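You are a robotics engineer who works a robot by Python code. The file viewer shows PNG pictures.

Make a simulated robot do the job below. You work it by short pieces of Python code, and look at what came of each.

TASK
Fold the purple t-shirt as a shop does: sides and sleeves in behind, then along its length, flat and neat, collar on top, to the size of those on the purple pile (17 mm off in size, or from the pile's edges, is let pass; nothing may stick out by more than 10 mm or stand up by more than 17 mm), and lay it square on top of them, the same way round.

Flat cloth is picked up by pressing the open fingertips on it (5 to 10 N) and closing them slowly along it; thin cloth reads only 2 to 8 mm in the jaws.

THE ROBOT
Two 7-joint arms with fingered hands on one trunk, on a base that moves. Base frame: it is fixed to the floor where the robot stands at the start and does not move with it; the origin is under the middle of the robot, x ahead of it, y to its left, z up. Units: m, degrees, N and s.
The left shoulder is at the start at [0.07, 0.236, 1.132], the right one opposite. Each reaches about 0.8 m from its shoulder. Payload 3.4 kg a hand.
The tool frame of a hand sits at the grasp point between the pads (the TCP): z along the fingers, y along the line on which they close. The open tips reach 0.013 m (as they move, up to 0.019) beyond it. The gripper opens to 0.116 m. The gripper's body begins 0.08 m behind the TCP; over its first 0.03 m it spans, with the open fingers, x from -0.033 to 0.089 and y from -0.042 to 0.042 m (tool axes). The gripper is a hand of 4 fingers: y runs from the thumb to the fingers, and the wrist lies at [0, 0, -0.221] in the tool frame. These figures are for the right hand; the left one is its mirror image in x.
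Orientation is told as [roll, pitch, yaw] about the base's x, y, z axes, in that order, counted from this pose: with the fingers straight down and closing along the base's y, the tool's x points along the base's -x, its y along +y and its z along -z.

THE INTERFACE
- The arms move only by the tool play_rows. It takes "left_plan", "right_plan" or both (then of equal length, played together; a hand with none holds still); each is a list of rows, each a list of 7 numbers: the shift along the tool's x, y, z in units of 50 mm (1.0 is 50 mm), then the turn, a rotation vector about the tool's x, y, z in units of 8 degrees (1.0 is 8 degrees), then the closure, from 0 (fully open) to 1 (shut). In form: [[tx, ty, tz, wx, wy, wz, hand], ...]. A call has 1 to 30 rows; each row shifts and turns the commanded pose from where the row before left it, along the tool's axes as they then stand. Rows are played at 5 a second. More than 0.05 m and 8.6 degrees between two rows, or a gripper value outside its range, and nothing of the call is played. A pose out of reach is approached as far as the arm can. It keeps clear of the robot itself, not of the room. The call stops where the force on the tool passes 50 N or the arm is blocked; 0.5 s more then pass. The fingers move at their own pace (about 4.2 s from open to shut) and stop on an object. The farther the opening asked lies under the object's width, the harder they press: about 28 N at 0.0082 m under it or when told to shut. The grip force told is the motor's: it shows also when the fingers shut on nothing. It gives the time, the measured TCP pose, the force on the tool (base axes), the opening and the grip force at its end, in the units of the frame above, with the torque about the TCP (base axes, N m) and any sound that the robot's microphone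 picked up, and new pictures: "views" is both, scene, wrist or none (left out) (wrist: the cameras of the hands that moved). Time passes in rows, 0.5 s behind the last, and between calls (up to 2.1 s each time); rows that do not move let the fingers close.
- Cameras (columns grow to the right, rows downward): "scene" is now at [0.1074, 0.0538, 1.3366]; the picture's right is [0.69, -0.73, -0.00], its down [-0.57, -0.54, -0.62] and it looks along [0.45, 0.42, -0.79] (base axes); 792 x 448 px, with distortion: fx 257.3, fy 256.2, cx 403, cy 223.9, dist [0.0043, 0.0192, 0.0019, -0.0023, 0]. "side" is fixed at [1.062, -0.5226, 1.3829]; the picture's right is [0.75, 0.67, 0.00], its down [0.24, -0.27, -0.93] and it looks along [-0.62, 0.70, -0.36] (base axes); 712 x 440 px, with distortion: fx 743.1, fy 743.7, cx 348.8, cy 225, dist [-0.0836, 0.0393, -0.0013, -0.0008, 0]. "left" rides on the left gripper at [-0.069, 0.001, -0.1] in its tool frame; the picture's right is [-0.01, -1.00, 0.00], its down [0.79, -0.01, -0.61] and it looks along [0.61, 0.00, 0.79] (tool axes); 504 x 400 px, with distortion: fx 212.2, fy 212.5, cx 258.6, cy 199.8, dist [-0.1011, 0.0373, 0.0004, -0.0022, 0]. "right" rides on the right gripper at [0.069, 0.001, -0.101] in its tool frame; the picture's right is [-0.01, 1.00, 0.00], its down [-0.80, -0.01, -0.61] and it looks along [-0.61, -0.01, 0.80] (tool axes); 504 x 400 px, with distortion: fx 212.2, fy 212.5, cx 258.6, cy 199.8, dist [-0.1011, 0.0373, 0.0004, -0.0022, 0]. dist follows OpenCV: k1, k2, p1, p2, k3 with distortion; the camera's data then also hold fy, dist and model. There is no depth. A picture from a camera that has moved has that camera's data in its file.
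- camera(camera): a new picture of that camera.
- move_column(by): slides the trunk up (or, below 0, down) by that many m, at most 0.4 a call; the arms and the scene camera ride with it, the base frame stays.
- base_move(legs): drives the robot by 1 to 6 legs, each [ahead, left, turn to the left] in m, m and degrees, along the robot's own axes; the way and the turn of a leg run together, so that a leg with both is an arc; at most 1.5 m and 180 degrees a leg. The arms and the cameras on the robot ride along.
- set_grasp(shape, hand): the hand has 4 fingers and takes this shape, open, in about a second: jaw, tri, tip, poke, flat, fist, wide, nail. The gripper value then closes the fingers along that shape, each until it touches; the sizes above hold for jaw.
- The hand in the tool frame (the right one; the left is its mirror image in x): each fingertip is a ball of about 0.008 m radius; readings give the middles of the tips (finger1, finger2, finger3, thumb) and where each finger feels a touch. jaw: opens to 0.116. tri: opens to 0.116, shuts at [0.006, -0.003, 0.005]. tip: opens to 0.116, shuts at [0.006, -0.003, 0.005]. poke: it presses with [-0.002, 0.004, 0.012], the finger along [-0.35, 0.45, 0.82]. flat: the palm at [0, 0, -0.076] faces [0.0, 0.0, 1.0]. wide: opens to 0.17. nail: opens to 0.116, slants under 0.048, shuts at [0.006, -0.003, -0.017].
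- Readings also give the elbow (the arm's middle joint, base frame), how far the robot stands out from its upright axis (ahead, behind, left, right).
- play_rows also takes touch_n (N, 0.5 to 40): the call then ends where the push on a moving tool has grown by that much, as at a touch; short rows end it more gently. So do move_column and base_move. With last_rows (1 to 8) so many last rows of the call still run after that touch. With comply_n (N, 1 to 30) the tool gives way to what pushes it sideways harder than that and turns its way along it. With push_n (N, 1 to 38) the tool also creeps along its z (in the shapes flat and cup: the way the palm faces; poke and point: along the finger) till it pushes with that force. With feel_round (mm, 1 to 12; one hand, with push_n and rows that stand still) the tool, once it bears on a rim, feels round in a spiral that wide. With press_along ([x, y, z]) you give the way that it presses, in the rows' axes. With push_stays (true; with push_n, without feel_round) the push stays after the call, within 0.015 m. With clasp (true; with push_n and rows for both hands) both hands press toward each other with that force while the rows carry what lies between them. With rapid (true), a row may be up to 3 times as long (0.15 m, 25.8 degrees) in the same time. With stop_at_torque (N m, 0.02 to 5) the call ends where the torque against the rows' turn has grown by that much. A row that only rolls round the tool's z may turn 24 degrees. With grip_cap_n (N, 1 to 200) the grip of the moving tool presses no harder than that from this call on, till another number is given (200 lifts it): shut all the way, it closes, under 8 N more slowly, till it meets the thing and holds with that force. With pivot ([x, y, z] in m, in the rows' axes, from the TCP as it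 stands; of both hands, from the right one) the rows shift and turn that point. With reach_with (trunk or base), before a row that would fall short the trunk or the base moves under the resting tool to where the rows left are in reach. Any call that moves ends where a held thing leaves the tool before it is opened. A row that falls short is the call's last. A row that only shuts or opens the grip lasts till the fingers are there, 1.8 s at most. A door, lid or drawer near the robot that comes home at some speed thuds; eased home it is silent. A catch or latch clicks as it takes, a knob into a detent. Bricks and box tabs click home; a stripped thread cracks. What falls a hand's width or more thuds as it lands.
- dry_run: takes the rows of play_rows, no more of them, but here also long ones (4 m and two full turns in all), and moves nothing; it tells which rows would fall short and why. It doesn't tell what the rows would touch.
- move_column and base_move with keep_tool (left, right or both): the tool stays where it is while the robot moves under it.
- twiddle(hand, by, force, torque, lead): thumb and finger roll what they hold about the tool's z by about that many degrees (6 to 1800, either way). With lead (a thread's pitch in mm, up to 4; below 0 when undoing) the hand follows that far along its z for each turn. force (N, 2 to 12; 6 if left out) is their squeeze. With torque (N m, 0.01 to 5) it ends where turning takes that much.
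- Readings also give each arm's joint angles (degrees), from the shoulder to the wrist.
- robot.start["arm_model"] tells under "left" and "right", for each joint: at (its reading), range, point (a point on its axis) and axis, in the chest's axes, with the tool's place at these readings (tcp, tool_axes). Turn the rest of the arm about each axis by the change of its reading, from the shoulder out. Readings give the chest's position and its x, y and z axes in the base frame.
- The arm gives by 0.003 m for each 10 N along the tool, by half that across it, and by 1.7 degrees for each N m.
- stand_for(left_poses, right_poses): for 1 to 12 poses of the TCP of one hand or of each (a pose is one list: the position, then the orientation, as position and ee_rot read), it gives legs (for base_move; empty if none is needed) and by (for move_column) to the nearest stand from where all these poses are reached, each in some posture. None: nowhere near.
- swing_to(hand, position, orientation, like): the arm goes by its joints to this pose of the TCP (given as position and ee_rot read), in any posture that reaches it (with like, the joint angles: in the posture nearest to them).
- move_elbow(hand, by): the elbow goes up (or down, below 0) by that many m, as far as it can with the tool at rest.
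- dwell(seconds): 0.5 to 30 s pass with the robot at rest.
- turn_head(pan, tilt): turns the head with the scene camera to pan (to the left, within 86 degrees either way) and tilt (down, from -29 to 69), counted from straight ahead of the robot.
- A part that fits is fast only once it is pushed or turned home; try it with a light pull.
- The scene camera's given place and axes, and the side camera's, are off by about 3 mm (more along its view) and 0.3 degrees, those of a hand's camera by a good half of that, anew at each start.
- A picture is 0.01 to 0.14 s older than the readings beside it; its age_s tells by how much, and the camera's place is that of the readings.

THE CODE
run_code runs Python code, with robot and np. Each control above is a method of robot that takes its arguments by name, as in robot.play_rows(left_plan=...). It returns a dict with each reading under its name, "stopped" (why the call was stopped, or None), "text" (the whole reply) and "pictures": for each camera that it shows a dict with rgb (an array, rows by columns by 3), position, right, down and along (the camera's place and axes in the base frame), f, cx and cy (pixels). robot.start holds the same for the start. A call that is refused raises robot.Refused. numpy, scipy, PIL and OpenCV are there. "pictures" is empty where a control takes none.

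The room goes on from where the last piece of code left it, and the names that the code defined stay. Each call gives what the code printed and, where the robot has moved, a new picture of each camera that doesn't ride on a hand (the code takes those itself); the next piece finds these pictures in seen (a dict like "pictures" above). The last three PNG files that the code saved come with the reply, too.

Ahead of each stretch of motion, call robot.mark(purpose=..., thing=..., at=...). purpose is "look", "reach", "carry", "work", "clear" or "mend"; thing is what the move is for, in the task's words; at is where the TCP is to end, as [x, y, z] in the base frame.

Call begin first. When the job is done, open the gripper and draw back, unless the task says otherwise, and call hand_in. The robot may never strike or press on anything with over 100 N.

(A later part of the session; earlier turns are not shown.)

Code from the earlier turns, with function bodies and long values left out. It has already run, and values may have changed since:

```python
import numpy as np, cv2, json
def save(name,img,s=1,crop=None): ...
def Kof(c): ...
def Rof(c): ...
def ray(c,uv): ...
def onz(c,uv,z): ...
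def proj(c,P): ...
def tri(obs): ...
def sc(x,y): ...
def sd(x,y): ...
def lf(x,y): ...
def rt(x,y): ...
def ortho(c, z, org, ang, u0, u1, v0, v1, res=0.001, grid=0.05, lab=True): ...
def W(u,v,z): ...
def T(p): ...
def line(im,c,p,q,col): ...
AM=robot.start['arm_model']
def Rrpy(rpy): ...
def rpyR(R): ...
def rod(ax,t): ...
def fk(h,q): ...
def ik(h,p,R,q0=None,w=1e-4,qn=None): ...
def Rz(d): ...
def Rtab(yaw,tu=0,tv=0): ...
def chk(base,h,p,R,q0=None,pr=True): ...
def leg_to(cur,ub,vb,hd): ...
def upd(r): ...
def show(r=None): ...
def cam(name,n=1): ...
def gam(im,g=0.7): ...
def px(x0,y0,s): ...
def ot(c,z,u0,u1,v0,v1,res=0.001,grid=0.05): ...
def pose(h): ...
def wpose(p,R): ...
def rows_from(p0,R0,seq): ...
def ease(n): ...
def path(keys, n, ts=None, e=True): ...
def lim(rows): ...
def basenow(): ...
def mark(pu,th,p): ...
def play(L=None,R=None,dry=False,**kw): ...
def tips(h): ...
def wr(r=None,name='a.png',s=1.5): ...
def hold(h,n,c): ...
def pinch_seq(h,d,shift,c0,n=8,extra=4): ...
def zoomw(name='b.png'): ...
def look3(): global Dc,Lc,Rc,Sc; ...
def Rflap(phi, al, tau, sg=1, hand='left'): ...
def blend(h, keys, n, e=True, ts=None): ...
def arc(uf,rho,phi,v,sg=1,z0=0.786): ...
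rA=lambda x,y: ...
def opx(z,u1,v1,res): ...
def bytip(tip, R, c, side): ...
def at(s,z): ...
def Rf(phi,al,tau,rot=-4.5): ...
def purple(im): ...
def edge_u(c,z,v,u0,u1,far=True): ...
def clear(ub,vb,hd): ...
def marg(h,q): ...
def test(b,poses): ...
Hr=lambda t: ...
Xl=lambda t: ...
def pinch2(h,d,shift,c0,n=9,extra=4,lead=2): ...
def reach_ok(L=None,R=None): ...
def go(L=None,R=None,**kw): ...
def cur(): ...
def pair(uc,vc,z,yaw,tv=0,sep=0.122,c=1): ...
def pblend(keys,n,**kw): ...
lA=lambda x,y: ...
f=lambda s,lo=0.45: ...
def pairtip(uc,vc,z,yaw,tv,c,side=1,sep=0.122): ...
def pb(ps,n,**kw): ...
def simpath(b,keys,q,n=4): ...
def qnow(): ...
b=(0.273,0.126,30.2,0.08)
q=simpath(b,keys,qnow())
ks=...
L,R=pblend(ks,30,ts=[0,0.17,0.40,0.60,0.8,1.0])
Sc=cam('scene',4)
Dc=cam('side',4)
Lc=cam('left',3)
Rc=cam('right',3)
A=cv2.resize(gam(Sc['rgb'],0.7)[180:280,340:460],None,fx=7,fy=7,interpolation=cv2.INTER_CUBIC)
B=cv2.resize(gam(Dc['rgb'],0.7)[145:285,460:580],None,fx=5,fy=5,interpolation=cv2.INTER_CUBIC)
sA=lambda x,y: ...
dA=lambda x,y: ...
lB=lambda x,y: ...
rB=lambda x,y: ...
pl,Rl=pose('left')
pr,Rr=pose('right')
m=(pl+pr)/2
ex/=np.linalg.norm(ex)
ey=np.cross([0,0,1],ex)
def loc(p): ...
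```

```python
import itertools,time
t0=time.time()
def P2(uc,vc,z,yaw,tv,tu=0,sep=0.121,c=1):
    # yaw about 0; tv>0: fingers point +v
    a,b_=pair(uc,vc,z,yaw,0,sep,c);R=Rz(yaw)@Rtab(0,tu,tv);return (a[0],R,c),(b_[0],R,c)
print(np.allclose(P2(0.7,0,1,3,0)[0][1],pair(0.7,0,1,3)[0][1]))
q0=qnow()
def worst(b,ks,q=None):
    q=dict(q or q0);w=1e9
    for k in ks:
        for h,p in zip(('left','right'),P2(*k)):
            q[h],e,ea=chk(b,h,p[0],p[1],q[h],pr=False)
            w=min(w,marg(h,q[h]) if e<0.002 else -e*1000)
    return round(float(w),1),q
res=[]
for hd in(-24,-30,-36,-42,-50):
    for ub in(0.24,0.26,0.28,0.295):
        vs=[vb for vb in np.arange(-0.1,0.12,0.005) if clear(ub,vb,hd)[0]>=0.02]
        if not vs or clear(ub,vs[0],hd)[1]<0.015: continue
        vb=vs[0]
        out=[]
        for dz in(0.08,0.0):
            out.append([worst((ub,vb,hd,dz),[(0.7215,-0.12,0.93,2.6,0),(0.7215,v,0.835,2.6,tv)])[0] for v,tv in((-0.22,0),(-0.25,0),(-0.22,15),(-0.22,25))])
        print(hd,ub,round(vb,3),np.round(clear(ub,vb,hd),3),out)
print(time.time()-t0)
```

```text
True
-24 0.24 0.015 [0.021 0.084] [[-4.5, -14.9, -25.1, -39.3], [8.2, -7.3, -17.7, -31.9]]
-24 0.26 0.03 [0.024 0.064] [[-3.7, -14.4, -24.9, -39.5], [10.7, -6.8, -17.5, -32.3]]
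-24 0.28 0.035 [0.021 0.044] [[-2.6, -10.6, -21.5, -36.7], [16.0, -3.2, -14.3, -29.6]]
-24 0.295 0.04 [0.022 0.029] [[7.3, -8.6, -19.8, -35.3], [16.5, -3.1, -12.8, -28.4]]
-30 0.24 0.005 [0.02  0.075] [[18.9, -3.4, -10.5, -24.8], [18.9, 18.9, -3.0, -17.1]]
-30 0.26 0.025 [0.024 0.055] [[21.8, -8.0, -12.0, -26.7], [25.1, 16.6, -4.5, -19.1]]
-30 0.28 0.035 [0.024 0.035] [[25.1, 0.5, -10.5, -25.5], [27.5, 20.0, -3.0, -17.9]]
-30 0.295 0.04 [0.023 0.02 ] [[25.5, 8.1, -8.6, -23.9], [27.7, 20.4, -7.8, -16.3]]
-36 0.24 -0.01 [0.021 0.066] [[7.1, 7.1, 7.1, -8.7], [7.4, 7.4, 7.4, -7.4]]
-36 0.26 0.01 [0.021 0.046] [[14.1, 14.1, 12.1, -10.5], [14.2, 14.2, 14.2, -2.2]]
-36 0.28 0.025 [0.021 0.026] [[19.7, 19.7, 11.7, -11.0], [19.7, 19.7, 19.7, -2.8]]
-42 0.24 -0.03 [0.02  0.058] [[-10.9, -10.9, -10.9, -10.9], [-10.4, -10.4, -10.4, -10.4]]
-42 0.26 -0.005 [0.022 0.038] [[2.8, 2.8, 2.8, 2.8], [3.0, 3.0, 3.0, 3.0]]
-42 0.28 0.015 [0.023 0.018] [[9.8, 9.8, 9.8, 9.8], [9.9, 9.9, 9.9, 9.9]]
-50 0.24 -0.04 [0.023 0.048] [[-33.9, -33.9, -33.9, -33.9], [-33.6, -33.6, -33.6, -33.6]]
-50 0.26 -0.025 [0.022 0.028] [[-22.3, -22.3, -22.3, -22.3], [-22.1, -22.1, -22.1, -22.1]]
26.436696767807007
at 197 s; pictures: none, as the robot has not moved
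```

```python
def ride(b0,b1,k):
    p=Rz(b1[2]-b0[2])@(np.array([k[0]-b0[0],k[1]-b0[1],0]));return (b1[0]+p[0],b1[1]+p[1],k[2],k[3]+b1[2]-b0[2])
b0=basenow();k0=(0.6309,0.3464,1.053,120.1)
def sim(seq,q):
    q=dict(q)
    for b,k in seq:
        row=[]
        for h,p in zip(('left','right'),P2(*k)):
            q[h],e,ea=chk(b,h,p[0],p[1],q[h],pr=False)
            Rb=Rz(b[2]);o=np.array([b[0],b[1],1.1316+b[3]]);el=Rb@fk(h,q[h])[2][3]+o
            row.append((round(e*1000),round(float(marg(h,q[h]))),el.round(2).tolist()))
        print(np.round(b[:3],3),np.round(k,3),row,np.round(clear(*b[:3]),3))
    print(q['left'].round(0),q['right'].round(0));return q
b1=(0.275,0.10,0,0.08);b2=(0.28,0.025,-36,0.08)
k1=ride(b0,b1,k0);print(k1)
ka=np.array(list(k1)+[0]);kb=np.array([0.72,0.035,1.05,12,0]);kc=np.array([0.7215,0.0,1.025,2.6,0])
seq=[(b1,ka+(kb-ka)*t) for t in np.linspace(0,1,5)]+[(tuple(np.array(b1)+(np.array(b2)-b1)*t),kb) for t in np.linspace(0.25,1,4)]
seq+=[(b2,k) for k in [kc,(0.7215,-0.06,0.995,2.6,5),(0.7215,-0.11,0.955,2.6,10),(0.7215,-0.16,0.905,2.6,15),(0.7215,-0.205,0.85,2.6,15),(0.7215,-0.225,0.835,2.6,15),(0.7215,-0.26,0.85,2.6,5)]]
q=sim(seq,q0)
```

```text
(np.float64(0.6915875262679219), np.float64(0.10674669315573408), 1.053, np.float64(89.69269058933409))
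[0.275 0.1   0.   ] [ 0.692  0.107  1.053 89.693  0.   ] [(0, 28, [0.58, 0.45, 1.28]), (0, 28, [0.59, -0.24, 1.28])] [0.079 0.083]
[0.275 0.1   0.   ] [ 0.699  0.089  1.052 70.27   0.   ] [(0, 28, [0.59, 0.42, 1.28]), (0, 28, [0.58, -0.26, 1.28])] [0.079 0.083]
[0.275 0.1   0.   ] [ 0.706  0.071  1.051 50.846  0.   ] [(0, 28, [0.6, 0.39, 1.28]), (0, 28, [0.57, -0.27, 1.28])] [0.079 0.083]
[0.275 0.1   0.   ] [ 0.713  0.053  1.051 31.423  0.   ] [(0, 27, [0.61, 0.35, 1.28]), (0, 29, [0.57, -0.27, 1.29])] [0.079 0.083]
[0.275 0.1   0.   ] [ 0.72   0.035  1.05  12.     0.   ] [(0, 22, [0.61, 0.3, 1.27]), (0, 18, [0.56, -0.26, 1.32])] [0.079 0.083]
[ 0.276  0.081 -9.   ] [ 0.72   0.035  1.05  12.     0.   ] [(0, 27, [0.65, 0.32, 1.27]), (0, 23, [0.54, -0.25, 1.33])] [0.077 0.072]
[  0.278   0.062 -18.   ] [ 0.72   0.035  1.05  12.     0.   ] [(0, 26, [0.67, 0.33, 1.27]), (0, 24, [0.52, -0.24, 1.31])] [0.05  0.056]
[  0.279   0.044 -27.   ] [ 0.72   0.035  1.05  12.     0.   ] [(0, 23, [0.69, 0.34, 1.26]), (0, 10, [0.49, -0.23, 1.29])] [0.03  0.041]
[ 2.8e-01  2.5e-02 -3.6e+01] [ 0.72   0.035  1.05  12.     0.   ] [(0, 17, [0.69, 0.34, 1.23]), (12, 1, [0.46, -0.24, 1.27])] [0.021 0.026]
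[ 2.8e-01  2.5e-02 -3.6e+01] [0.722 0.    1.025 2.6   0.   ] [(0, 22, [0.72, 0.3, 1.23]), (3, 1, [0.47, -0.24, 1.24])] [0.021 0.026]
[ 2.8e-01  2.5e-02 -3.6e+01] [ 0.722 -0.06   0.995  2.6    5.   ] [(0, 24, [0.74, 0.22, 1.24]), (0, 13, [0.45, -0.3, 1.23])] [0.021 0.026]
[ 2.8e-01  2.5e-02 -3.6e+01] [ 0.722 -0.11   0.955  2.6   10.   ] [(0, 25, [0.75, 0.15, 1.22]), (0, 24, [0.43, -0.35, 1.18])] [0.021 0.026]
[ 2.8e-01  2.5e-02 -3.6e+01] [ 0.722 -0.16   0.905  2.6   15.   ] [(0, 24, [0.73, 0.08, 1.19]), (0, 32, [0.4, -0.37, 1.14])] [0.021 0.026]
[ 2.8e-01  2.5e-02 -3.6e+01] [ 0.722 -0.205  0.85   2.6   15.   ] [(0, 25, [0.69, 0.02, 1.15]), (0, 35, [0.38, -0.38, 1.1])] [0.021 0.026]
[ 2.8e-01  2.5e-02 -3.6e+01] [ 0.722 -0.225  0.835  2.6   15.   ] [(0, 7, [0.65, -0.02, 1.13]), (0, 35, [0.38, -0.38, 1.09])] [0.021 0.026]
[ 2.8e-01  2.5e-02 -3.6e+01] [ 0.722 -0.26   0.85   2.6    5.   ] [(0, 17, [0.67, -0.0, 1.14]), (0, 34, [0.38, -0.39, 1.12])] [0.021 0.026]
[  74.    1.  -87.   37. -103.   83.  -14.] [  70.   14.  -88.   75. -104.   81.  113.]
at 197 s; pictures: none, as the robot has not moved
```

```python
b1=(0.28,0.075,0,0.08);b2=(0.285,0.032,-34,0.08)
k1=ride(b0,b1,k0)
ka=np.array(list(k1)+[0]);kb=np.array([0.7215,-0.005,1.045,2.6,12]);
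seq=[(b1,ka+(kb-ka)*t) for t in np.linspace(0,1,5)]+[(tuple(np.array(b1)+(np.array(b2)-b1)*t),kb) for t in np.linspace(0.25,1,4)]
seq+=[(b2,k) for k in [(0.7215,-0.06,0.995,2.6,13),(0.7215,-0.11,0.955,2.6,15),(0.7215,-0.16,0.905,2.6,15),(0.7215,-0.205,0.85,2.6,15),(0.7215,-0.22,0.835,2.6,14),(0.7215,-0.26,0.85,2.6,3)]]
q=sim(seq,q0)
print(AM['right']['range'])
```

```text
[0.28  0.075 0.   ] [6.9700e-01 8.2000e-02 1.0530e+00 8.9693e+01 0.0000e+00] [(0, 28, [0.59, 0.43, 1.28]), (0, 28, [0.59, -0.27, 1.28])] [0.086 0.078]
[0.28  0.075 0.   ] [7.030e-01 6.000e-02 1.051e+00 6.792e+01 3.000e+00] [(0, 27, [0.6, 0.38, 1.29]), (0, 28, [0.58, -0.29, 1.28])] [0.086 0.078]
[0.28  0.075 0.   ] [7.0900e-01 3.8000e-02 1.0490e+00 4.6146e+01 6.0000e+00] [(0, 25, [0.61, 0.33, 1.29]), (0, 29, [0.58, -0.31, 1.27])] [0.086 0.078]
[0.28  0.075 0.   ] [7.1500e-01 1.7000e-02 1.0470e+00 2.4373e+01 9.0000e+00] [(0, 18, [0.61, 0.26, 1.28]), (0, 27, [0.56, -0.32, 1.26])] [0.086 0.078]
[0.28  0.075 0.   ] [ 7.220e-01 -5.000e-03  1.045e+00  2.600e+00  1.200e+01] [(0, 3, [0.59, 0.19, 1.25]), (0, 13, [0.55, -0.33, 1.29])] [0.086 0.078]
[ 0.281  0.064 -8.5  ] [ 7.220e-01 -5.000e-03  1.045e+00  2.600e+00  1.200e+01] [(0, 20, [0.64, 0.22, 1.28]), (0, 19, [0.53, -0.32, 1.32])] [0.061 0.068]
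[  0.282   0.054 -17.   ] [ 7.220e-01 -5.000e-03  1.045e+00  2.600e+00  1.200e+01] [(0, 22, [0.68, 0.23, 1.3]), (0, 24, [0.5, -0.31, 1.32])] [0.041 0.053]
[  0.284   0.043 -25.5  ] [ 7.220e-01 -5.000e-03  1.045e+00  2.600e+00  1.200e+01] [(0, 21, [0.71, 0.24, 1.29]), (0, 26, [0.49, -0.3, 1.3])] [0.027 0.038]
[ 2.85e-01  3.20e-02 -3.40e+01] [ 7.220e-01 -5.000e-03  1.045e+00  2.600e+00  1.200e+01] [(0, 18, [0.73, 0.25, 1.28]), (0, 13, [0.46, -0.29, 1.27])] [0.022 0.024]
[ 2.85e-01  3.20e-02 -3.40e+01] [ 0.722 -0.06   0.995  2.6   13.   ] [(0, 22, [0.74, 0.19, 1.26]), (0, 23, [0.45, -0.33, 1.22])] [0.022 0.024]
[ 2.85e-01  3.20e-02 -3.40e+01] [ 0.722 -0.11   0.955  2.6   15.   ] [(0, 23, [0.74, 0.13, 1.23]), (0, 31, [0.43, -0.36, 1.17])] [0.022 0.024]
[ 2.85e-01  3.20e-02 -3.40e+01] [ 0.722 -0.16   0.905  2.6   15.   ] [(0, 24, [0.72, 0.07, 1.19]), (0, 34, [0.4, -0.38, 1.13])] [0.022 0.024]
[ 2.85e-01  3.20e-02 -3.40e+01] [ 0.722 -0.205  0.85   2.6   15.   ] [(0, 17, [0.67, 0.01, 1.14]), (0, 36, [0.38, -0.38, 1.1])] [0.022 0.024]
[ 2.85e-01  3.20e-02 -3.40e+01] [ 0.722 -0.22   0.835  2.6   14.   ] [(0, 0, [0.64, -0.02, 1.13]), (0, 36, [0.38, -0.38, 1.09])] [0.022 0.024]
[ 2.85e-01  3.20e-02 -3.40e+01] [ 0.722 -0.26   0.85   2.6    3.   ] [(0, 12, [0.66, 0.0, 1.14]), (0, 34, [0.38, -0.39, 1.12])] [0.022 0.024]
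[  73.   -4.  -86.   32. -104.   82.  -16.] [  70.   18.  -88.   80. -105.   81.  115.]
[[-66.0, 170.0], [-23.0, 147.0], [-147.0, 147.0], [2.0, 144.0], [-164.0, 164.0], [-115.0, 115.0], [-172.0, 172.0]]
at 197 s; pictures: none, as the robot has not moved
```

```python
b1=(0.28,0.075,-2,0.08)
k1=ride(basenow(),b1,k0);print(k1)
mark('carry','purple t-shirt',(0.7215,0.0,1.047))
r=robot.base_move(legs=[leg_to(cur(),*b1[:3])]);show(r)
print(basenow())
pl,Rl=pose('left');pr,Rr=pose('right');m=(pl+pr)/2;yw=np.degrees(np.arctan2(*(pl-pr)[1::-1]));print(m,yw,np.linalg.norm(pl-pr))
ka=np.array([m[0],m[1],m[2],yw,0]);kb=np.array([0.7215,0.0,1.047,8,11])
L,R=pb([P2(*(ka+(kb-ka)*t)) for t in(0.2,0.4,0.6,0.8,1)],20)
print(lim(rows_from(*pose('left'),L)),reach_ok(L,R))
```

```text
(np.float64(0.696569208598279), np.float64(0.0672038882532628), 1.053, np.float64(87.69269058933409))
stopped None
l [0.7009 0.1223 1.0526] rpy [ 0.6 -0.3 87.1] F [-0.9 -0.9 -0.1] open 0.0159 grip 28.5 q [91.8, 30.2, -80.5, 105.8, -85.3, 100.0, 75.7]
r [0.6932 0.002  1.0525] rpy [ 0.1  0.3 87.2] F [-1.  -0.2 -0.2] open 0.0142 grip 27.6 q [95.3, 28.2, -84.2, 105.2, -83.4, 97.1, 78.0]
base [0.279 0.072] -2.4 chest z 1.2097 t 199.4
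(np.float64(0.280510059300148), np.float64(0.07297065596133469), np.float64(-2.4078438056210807), np.float64(0.07810000000000006))
[0.69704549 0.06217592 1.05255   ] 86.37693493671296 0.12055347361233516
(np.float64(0.18), np.float64(0.62)) True
at 200 s; pictures: scene, side
```

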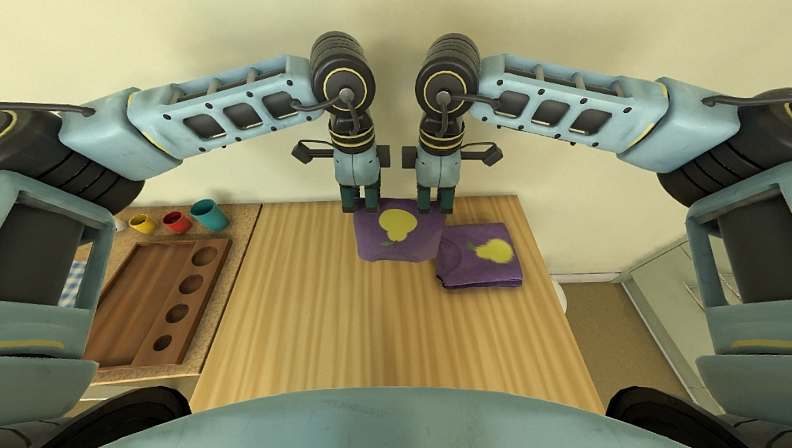

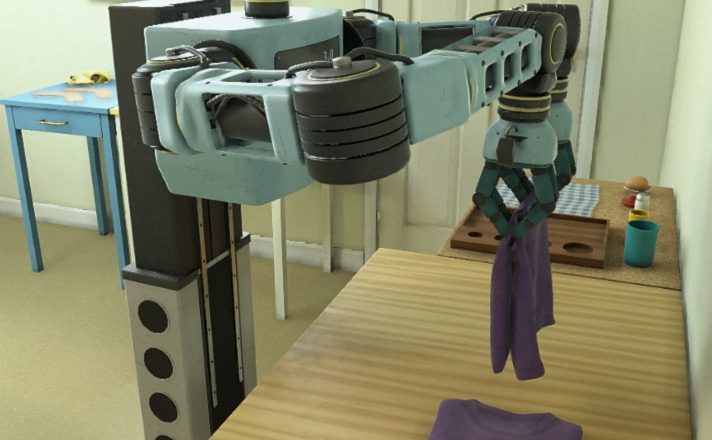

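```python
Sp=cam('scene',6);Rp=cam('right',4);Dp=cam('side',4)
save('a.png',np.hstack([gam(ot(Sp,0.816,0.60,0.84,-0.28,0.02,0.0004,0.02),0.7),gam(ot(Rp,0.816,0.60,0.84,-0.28,0.02,0.0004,0.02),0.7)]))
save('b.png',gam(Rp['rgb'],0.7),2)
```

```text
at 204 s; pictures: a.png, b.png
```

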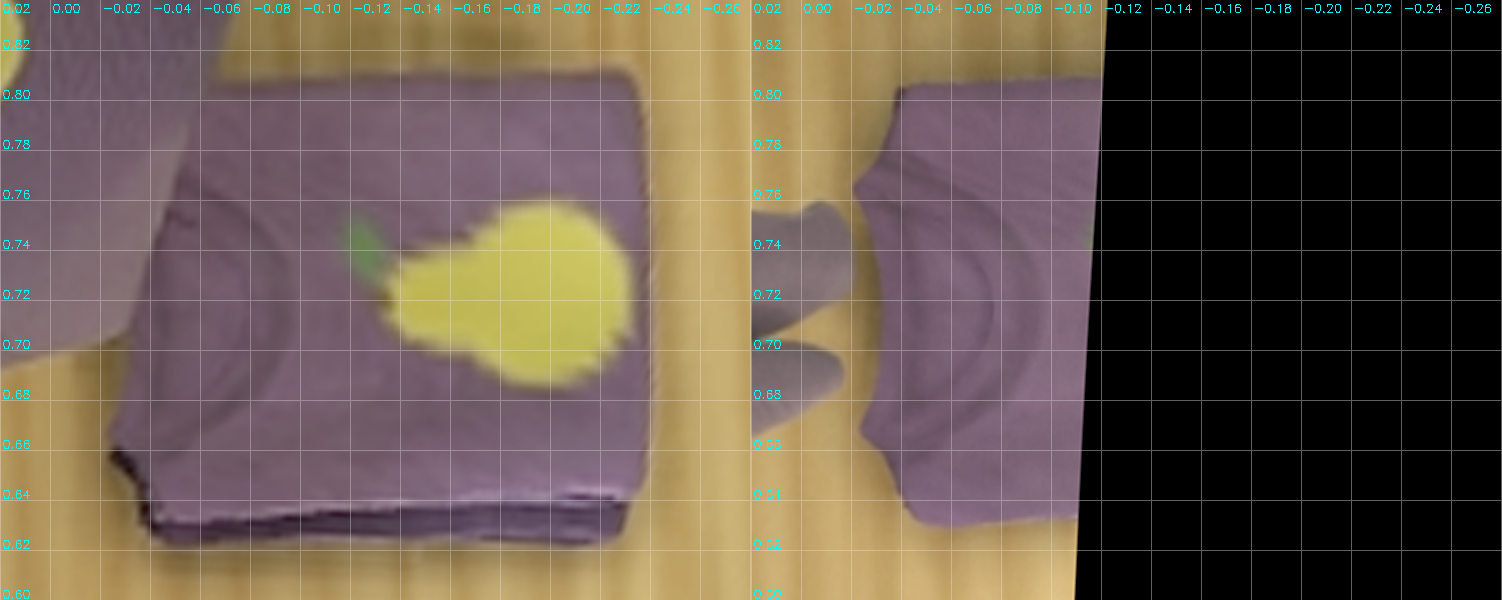

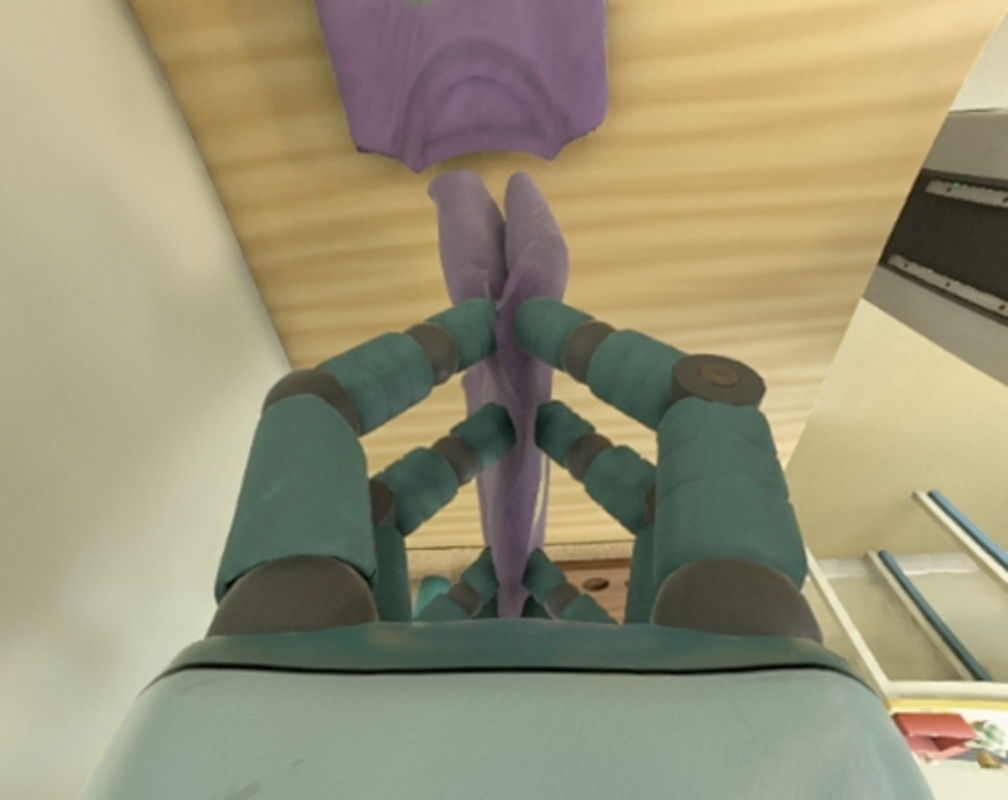

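```python
r=go(L,R)
b2=(0.284,0.030,-35,0.08);print(clear(*b2[:3]))
leg=leg_to(cur(),*b2[:3]);print(leg)
pl,Rl=pose('left');pr,Rr=pose('right');bb=basenow();q=qnow()
for t in(0.5,1.0):
    bt=tuple(np.array(bb)+(np.array(b2)-bb)*t)
    for h,p,R_ in(('left',pl,Rl),('right',pr,Rr)):
        q[h],e,ea=chk(bt,h,p,R_,q[h]);print(marg(h,q[h]))
look3()
```

```text
stopped None
l [0.7817 0.0089 1.0473] rpy [10.9 -0.2  8.1] F [-1.6  0.7 -1.1] open 0.0154 grip 27.8 q [97.3, -9.3, -89.7, 50.3, -87.9, 104.0, -20.3]
r [ 0.6618 -0.0081  1.0463] rpy [11.2  0.1  8.1] F [ 0.2 -0.4  1. ] open 0.0139 grip 28.0 q [93.4, 40.7, -83.1, 116.9, -79.2, 86.7, 156.4]
base [0.279 0.072] -2.4 chest z 1.2086 t 212.3
["left joints allow a turn about the tool's z of: [150.0, -190.0]", "right joints allow a turn about the tool's z of: [20.0, -330.0]"]
(np.float64(0.022067084915103168), np.float64(0.023605998768095604))
[0.01672840200941575, -0.03949392037244334, -32.5975992930897]
l [0.782 0.009 1.047] q [ 111.   24. -109.   85.  -71.   93.   -7.] err 0mm 0.0 elbow [0.68 0.25 1.3 ] wrist [ 0.79 -0.03  1.26]
21.89072277457697
r [ 0.662 -0.008  1.046] q [108.  12. -99.  97. -66.  74. 144.] err 0mm 0.0 elbow [ 0.51 -0.31  1.29] wrist [ 0.67 -0.05  1.26]
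28.267244509678278
l [0.782 0.009 1.047] q [ 115.   57. -110.  109.  -77.   98.    2.] err 0mm 0.0 elbow [0.73 0.27 1.28] wrist [ 0.79 -0.03  1.26]
17.371615882612574
r [ 0.662 -0.008  1.046] q [102. -13. -92.  75. -70.  81. 134.] err 0mm 0.0 elbow [ 0.46 -0.28  1.26] wrist [ 0.67 -0.05  1.26]
9.93041976220484
at 214 s; pictures: scene, side, a.png, b.png
```

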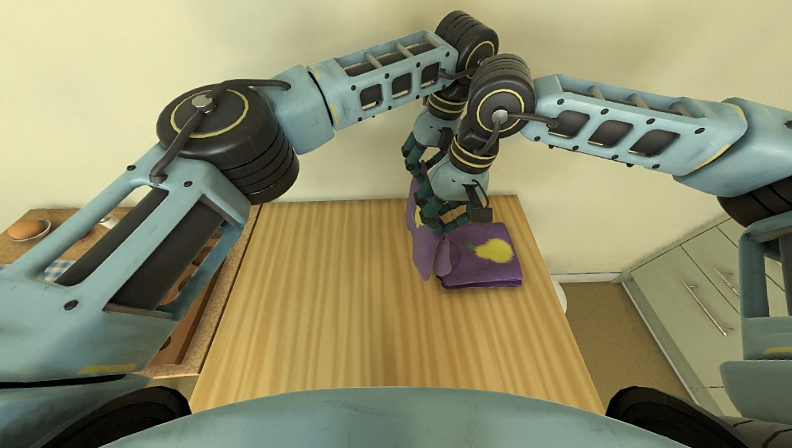

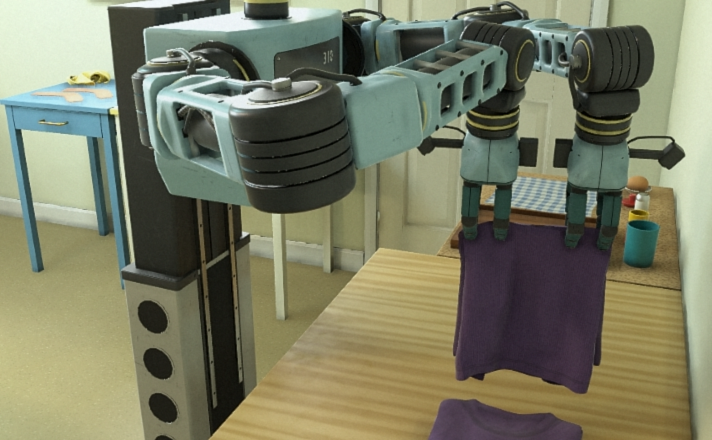

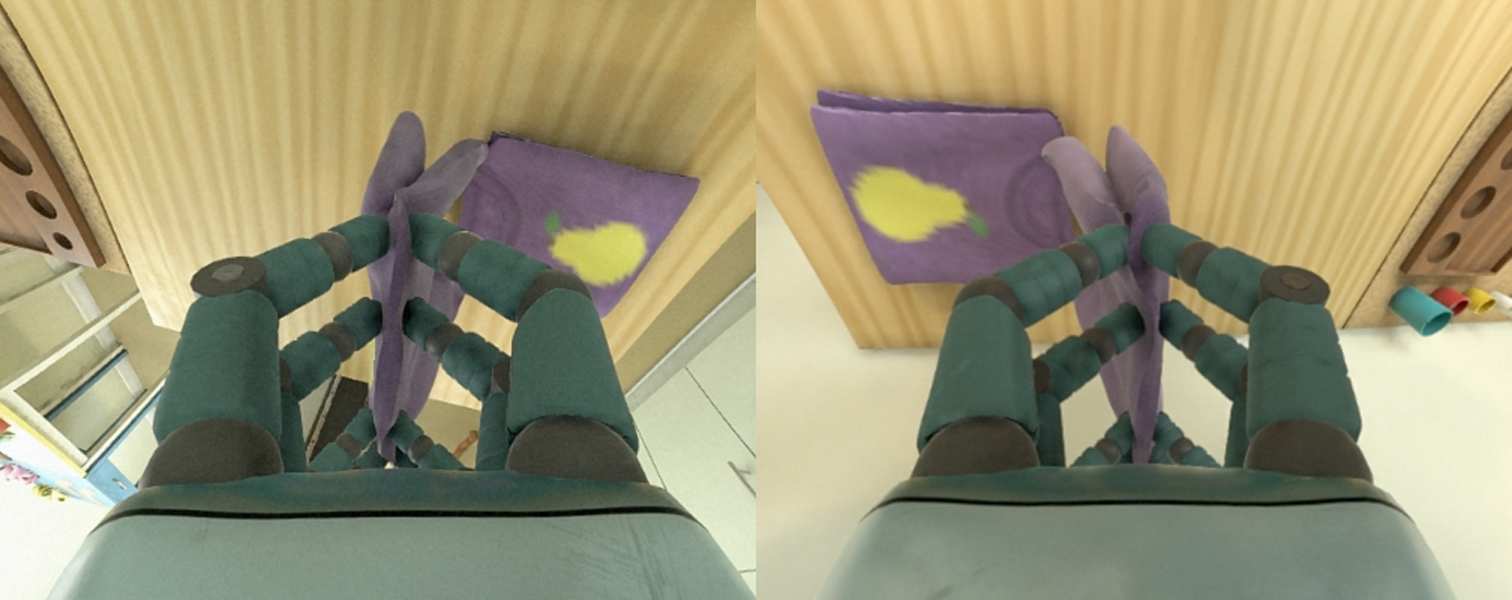

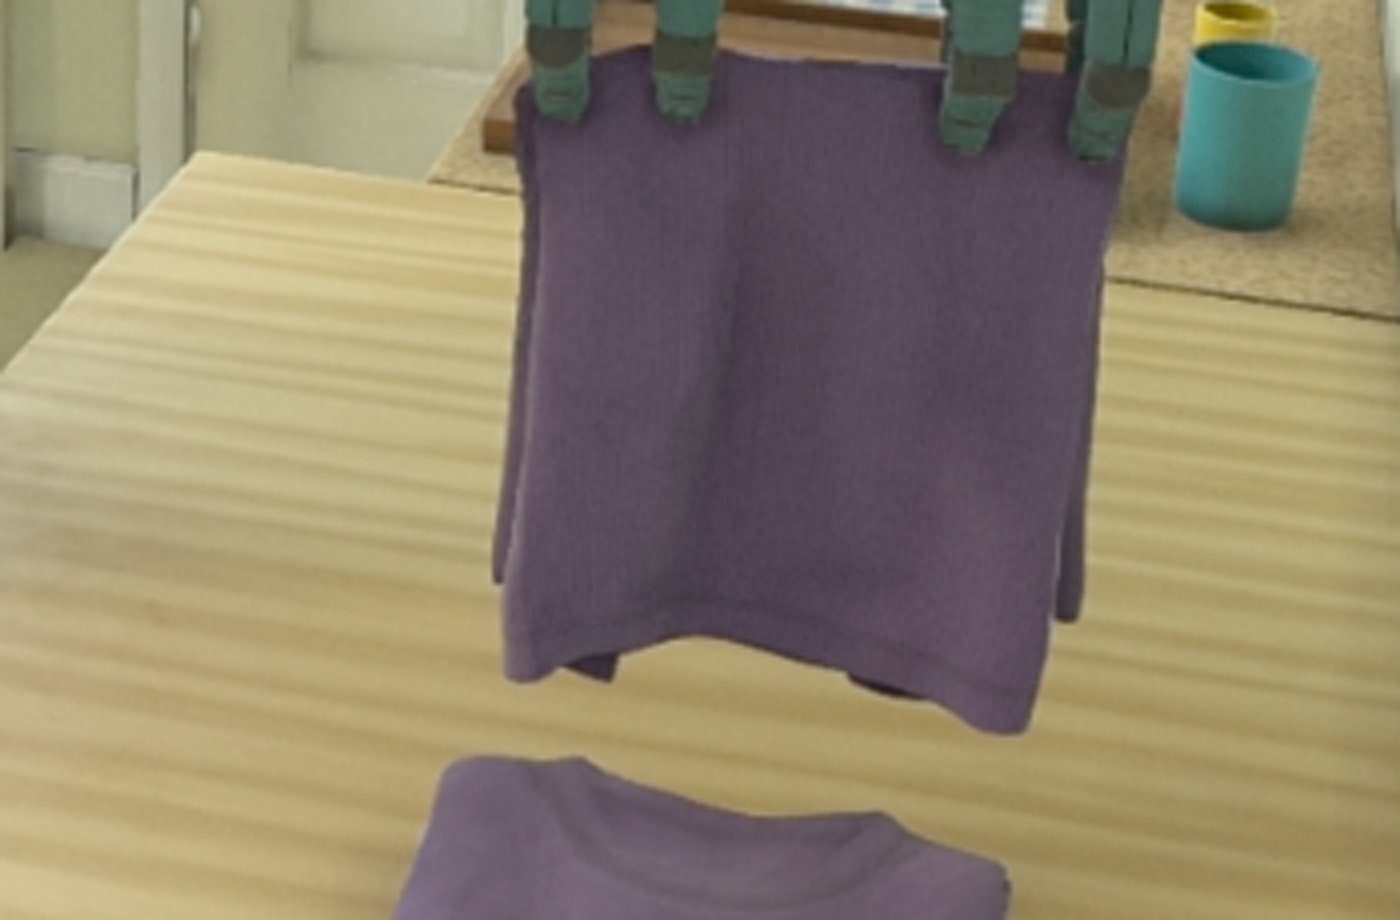

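```python
r=robot.base_move(legs=[leg],keep_tool='both');show(r)
print([l for l in r['text'].split('\n') if not any(l.startswith(s) for s in('left_','right_'))])
print(basenow(),clear(*basenow()[:3]))
look3()
```

```text
stopped None
l [0.7824 0.0142 1.0473] rpy [10.8 -0.1  8.2] F [-1.4 -0.1  0.3] open 0.0154 grip 28.5 q [96.0, 58.6, -87.0, 109.4, -83.9, 107.4, 4.1]
r [ 0.6627 -0.0039  1.0468] rpy [10.8  0.   8.1] F [ 0.1 -0.8  1.2] open 0.0139 grip 27.9 q [95.4, -13.0, -84.8, 76.2, -78.6, 87.0, 137.0]
base [0.277 0.032] -34.6 chest z 1.2099 t 221.7
['time_s: 221.7', 'trunk travel left (down, up): [-0.717, 0.223]', 'robot x, y, heading: [0.2481, 0.1275, -14.0]', 'stands out: [0.51, 0.26, 0.52, 0.3]', 'chest position: [0.2553, 0.1296, 1.2099]', 'chest axes: [[0.9701, -0.2429, -0.0027], [0.2429, 0.9701, -0.0022], [0.0031, 0.0015, 1.0]]', 'head pan, tilt: [-0.1, 54.9]']
(np.float64(0.28457467710740925), np.float64(0.03148814299405055), np.float64(-34.657086885935925), np.float64(0.07830000000000004)) (np.float64(0.02270391010161015), np.float64(0.02351513198010341))
at 223 s; pictures: scene, side, a.png, b.png
```

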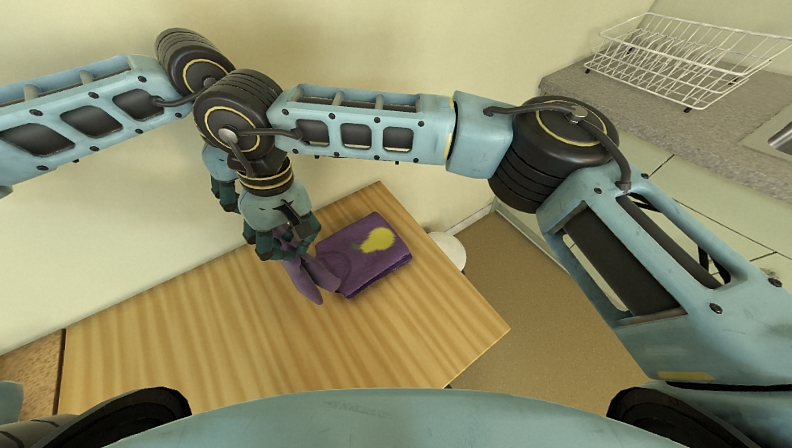

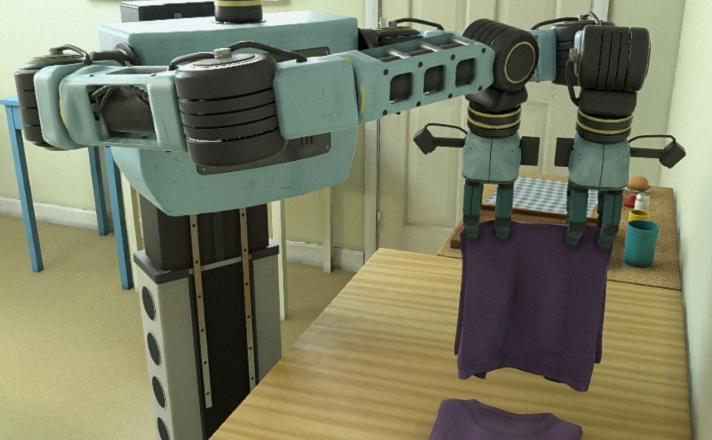

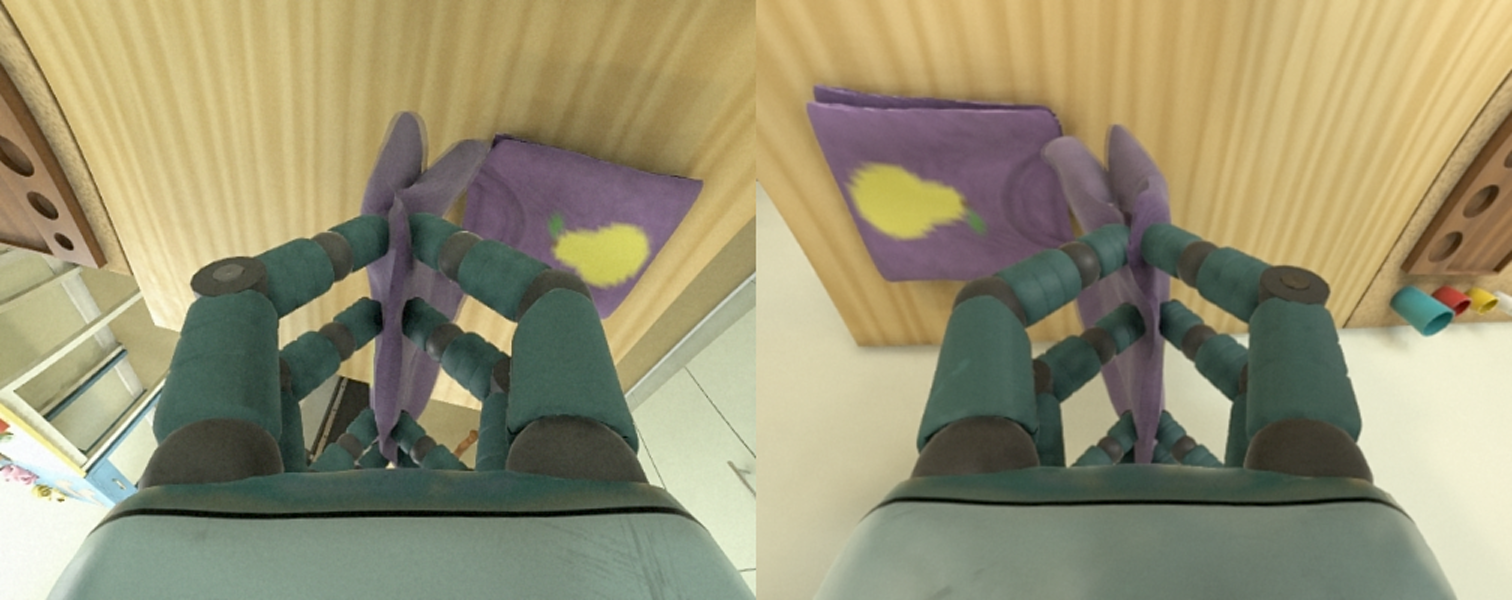

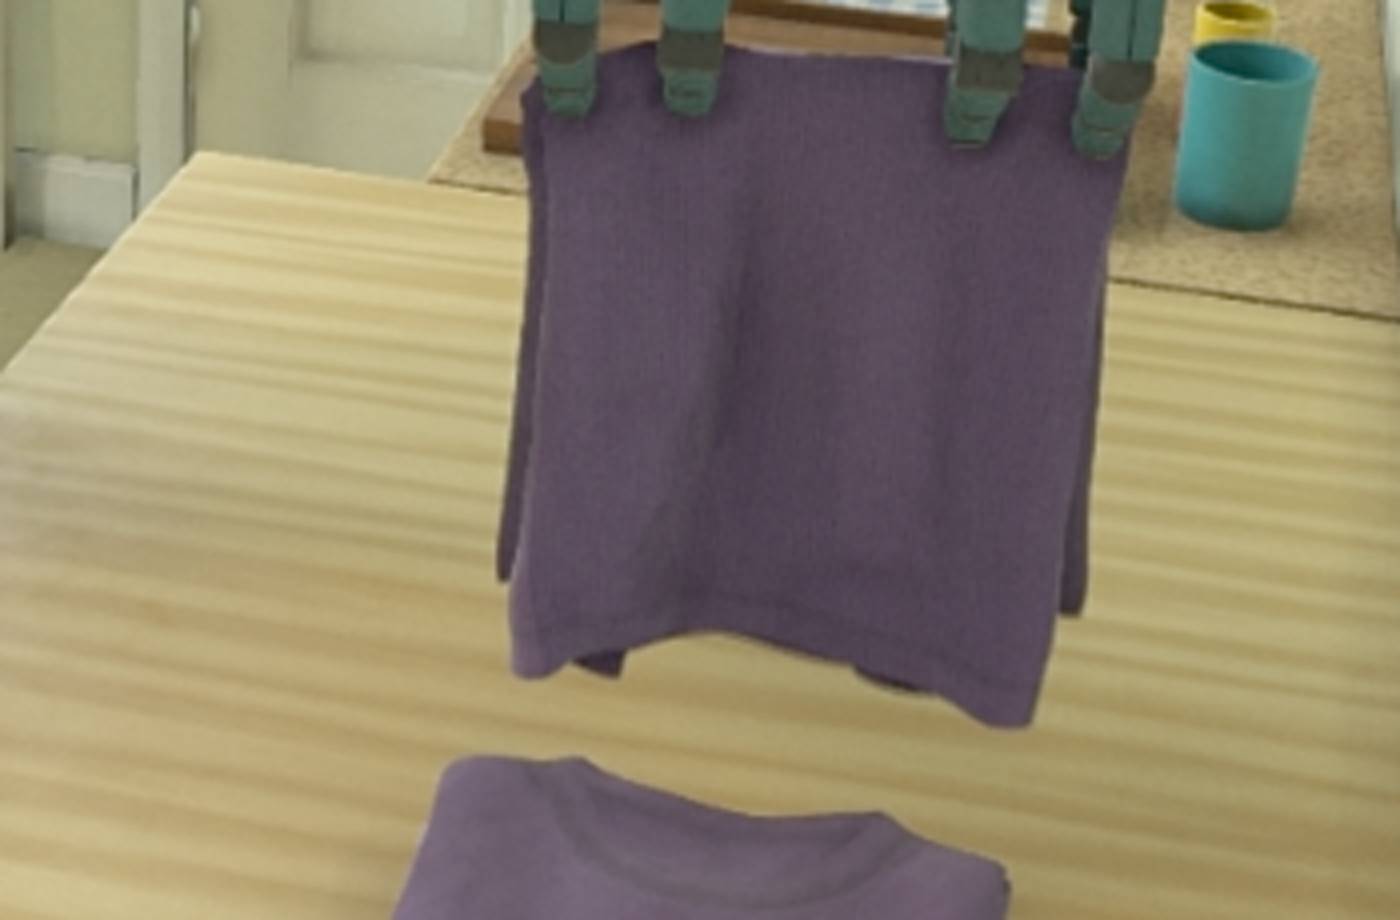

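```python
Lc=cam('left',4);Rc=cam('right',4);Dc=cam('side',4);Sc=cam('scene',4)
L0,R0_,D0,S0=Lc,Rc,Dc,Sc
dB=lambda x,y:((x+.5)/4-.5+330,(y+.5)/4-.5+210)
for nm,obs in dict(hemNear=[(Rc,rA(1062,138)),(Dc,dB(528,678))],hemFar=[(Lc,lA(478,140)),(Dc,dB(1015,727))],
   shNear=[(Rc,rA(1116,126)),(Dc,dB(503,578))],shFar=[(Lc,lA(408,112)),(Dc,dB(1072,615))]).items():
    p,e=tri(obs);print(nm,T(p).round(4),e)
save('a.png',np.hstack([gam(ot(Lc,0.817,0.60,0.84,-0.28,0.02,0.0004,0.02),0.7),gam(ot(Rc,0.817,0.60,0.84,-0.28,0.02,0.0004,0.02),0.7)]))
save('b.png',gam(Sc['rgb'],0.7),7,(260,190,440,320))
```

```text
hemNear [ 0.649  -0.0384  0.8453] [0.2, 0.2]
hemFar [ 0.8047 -0.0228  0.8517] [2.4, 2.4]
shNear [0.6319 0.0048 0.8554] [2.1, 2.1]
shFar [0.8161 0.0381 0.8601] [1.6, 1.6]
at 223 s; pictures: a.png, b.png
```

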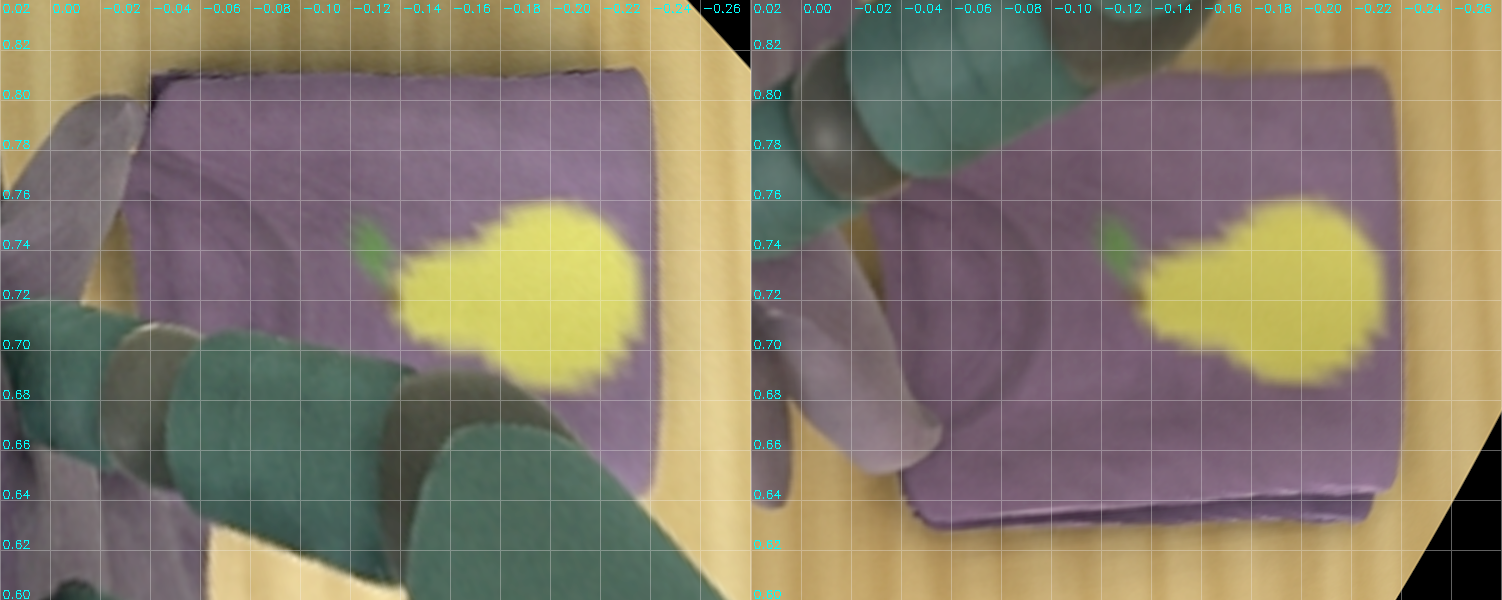

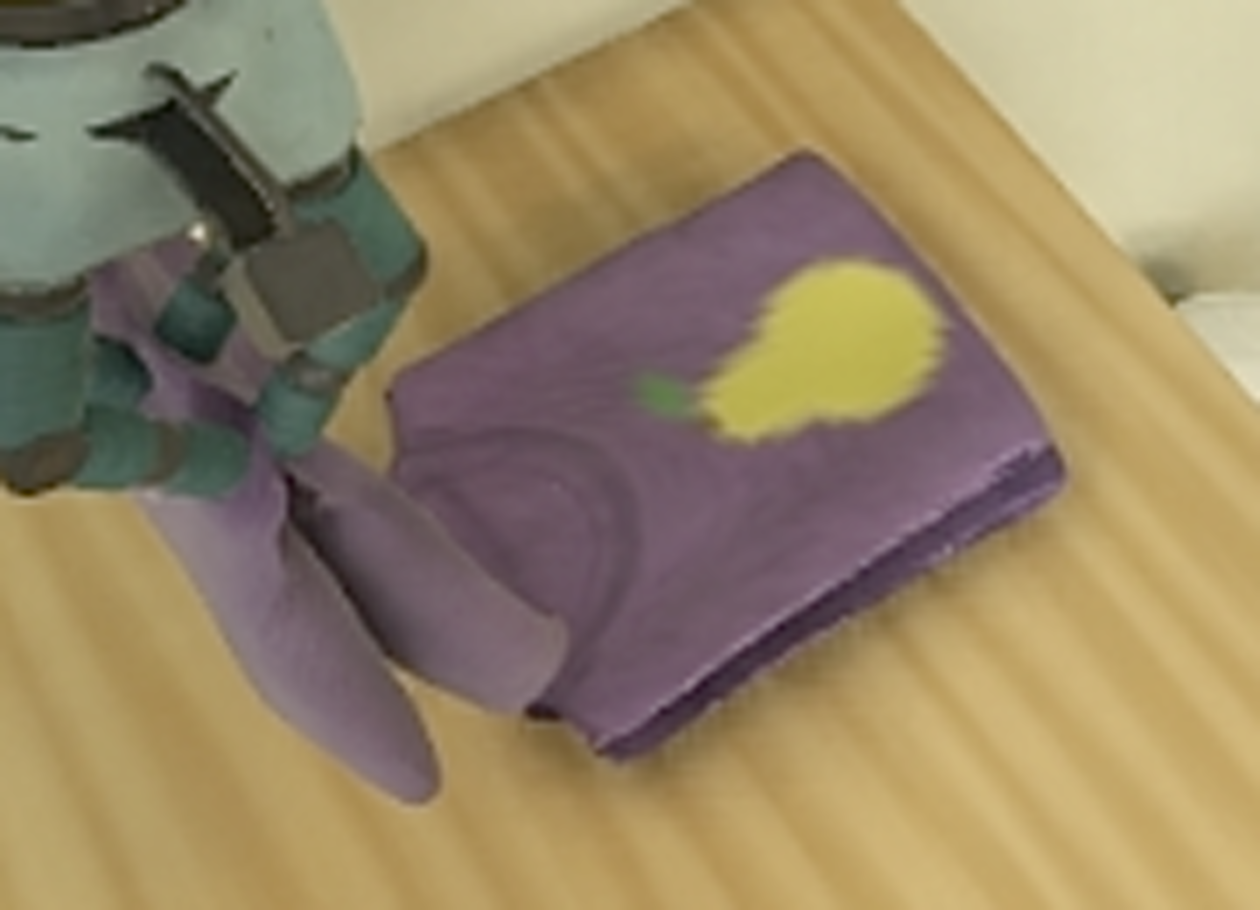

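```python
K1=[(0.7185,0.005,1.022,4.5,11),(0.7155,-0.008,1.004,3,11.5),(0.7165,-0.045,1.001,3,12),(0.7183,-0.085,0.995,3,13),(0.7195,-0.112,0.978,3,14)]
K2=[(0.7205,-0.140,0.951,3,15),(0.722,-0.168,0.916,3,15),(0.723,-0.197,0.870,3,15),(0.7235,-0.212,0.845,3,14)]
K3=[(0.724,-0.225,0.832,3,12),(0.725,-0.26,0.85,3,3)]
L,R=pb([P2(*k) for k in K1+K2+K3],30);play(L,R,dry=True)
sim([(basenow(),k) for k in K1+K2+K3],qnow())
L,R=pb([P2(*k) for k in K1],22,ts=[0,0.18,0.36,0.58,0.8,1])
print(lim(rows_from(*pose('left'),L)))
```

```text
[(np.float64(0.51), np.float64(0.33)), (np.float64(0.51), np.float64(0.33))]
['every row is in reach', 'right fingertips at the last pose, as now bent (base frame): [[0.695, -0.017, 0.849], [0.728, 0.003, 0.848], [0.735, -0.012, 0.849], [0.702, -0.031, 0.847]]']
[ 2.8500e-01  3.1000e-02 -3.4657e+01] [7.180e-01 5.000e-03 1.022e+00 4.500e+00 1.100e+01] [(0, 19, [0.73, 0.27, 1.26]), (0, 10, [0.47, -0.28, 1.24])] [0.023 0.024]
[ 2.8500e-01  3.1000e-02 -3.4657e+01] [ 7.160e-01 -8.000e-03  1.004e+00  3.000e+00  1.150e+01] [(0, 20, [0.74, 0.25, 1.25]), (0, 13, [0.46, -0.29, 1.23])] [0.023 0.024]
[ 2.8500e-01  3.1000e-02 -3.4657e+01] [ 0.716 -0.045  1.001  3.    12.   ] [(0, 21, [0.74, 0.21, 1.26]), (0, 20, [0.45, -0.32, 1.23])] [0.023 0.024]
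[ 2.8500e-01  3.1000e-02 -3.4657e+01] [ 0.718 -0.085  0.995  3.    13.   ] [(0, 22, [0.74, 0.17, 1.26]), (0, 26, [0.44, -0.35, 1.22])] [0.023 0.024]
[ 2.8500e-01  3.1000e-02 -3.4657e+01] [ 0.72  -0.112  0.978  3.    14.   ] [(0, 22, [0.74, 0.13, 1.25]), (0, 30, [0.43, -0.36, 1.2])] [0.023 0.024]
[ 2.8500e-01  3.1000e-02 -3.4657e+01] [ 0.72  -0.14   0.951  3.    15.   ] [(0, 23, [0.73, 0.1, 1.23]), (0, 34, [0.41, -0.38, 1.17])] [0.023 0.024]
[ 2.8500e-01  3.1000e-02 -3.4657e+01] [ 0.722 -0.168  0.916  3.    15.   ] [(0, 24, [0.72, 0.07, 1.2]), (0, 34, [0.4, -0.38, 1.14])] [0.023 0.024]
[ 2.8500e-01  3.1000e-02 -3.4657e+01] [ 0.723 -0.197  0.87   3.    15.   ] [(0, 24, [0.69, 0.03, 1.16]), (0, 35, [0.39, -0.38, 1.11])] [0.023 0.024]
[ 2.8500e-01  3.1000e-02 -3.4657e+01] [ 0.724 -0.212  0.845  3.    14.   ] [(0, 16, [0.67, 0.01, 1.14]), (0, 36, [0.38, -0.38, 1.1])] [0.023 0.024]
[ 2.8500e-01  3.1000e-02 -3.4657e+01] [ 0.724 -0.225  0.832  3.    12.   ] [(0, 7, [0.65, -0.01, 1.13]), (0, 36, [0.38, -0.38, 1.1])] [0.023 0.024]
[ 2.8500e-01  3.1000e-02 -3.4657e+01] [ 0.725 -0.26   0.85   3.     3.   ] [(0, 14, [0.67, 0.0, 1.14]), (0, 34, [0.39, -0.39, 1.12])] [0.023 0.024]
[  74.   -2.  -86.   34. -104.   82.  -15.] [  70.   16.  -88.   78. -105.   81.  114.]
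(np.float64(0.21), np.float64(0.12))
at 223 s; pictures: scene, side
```

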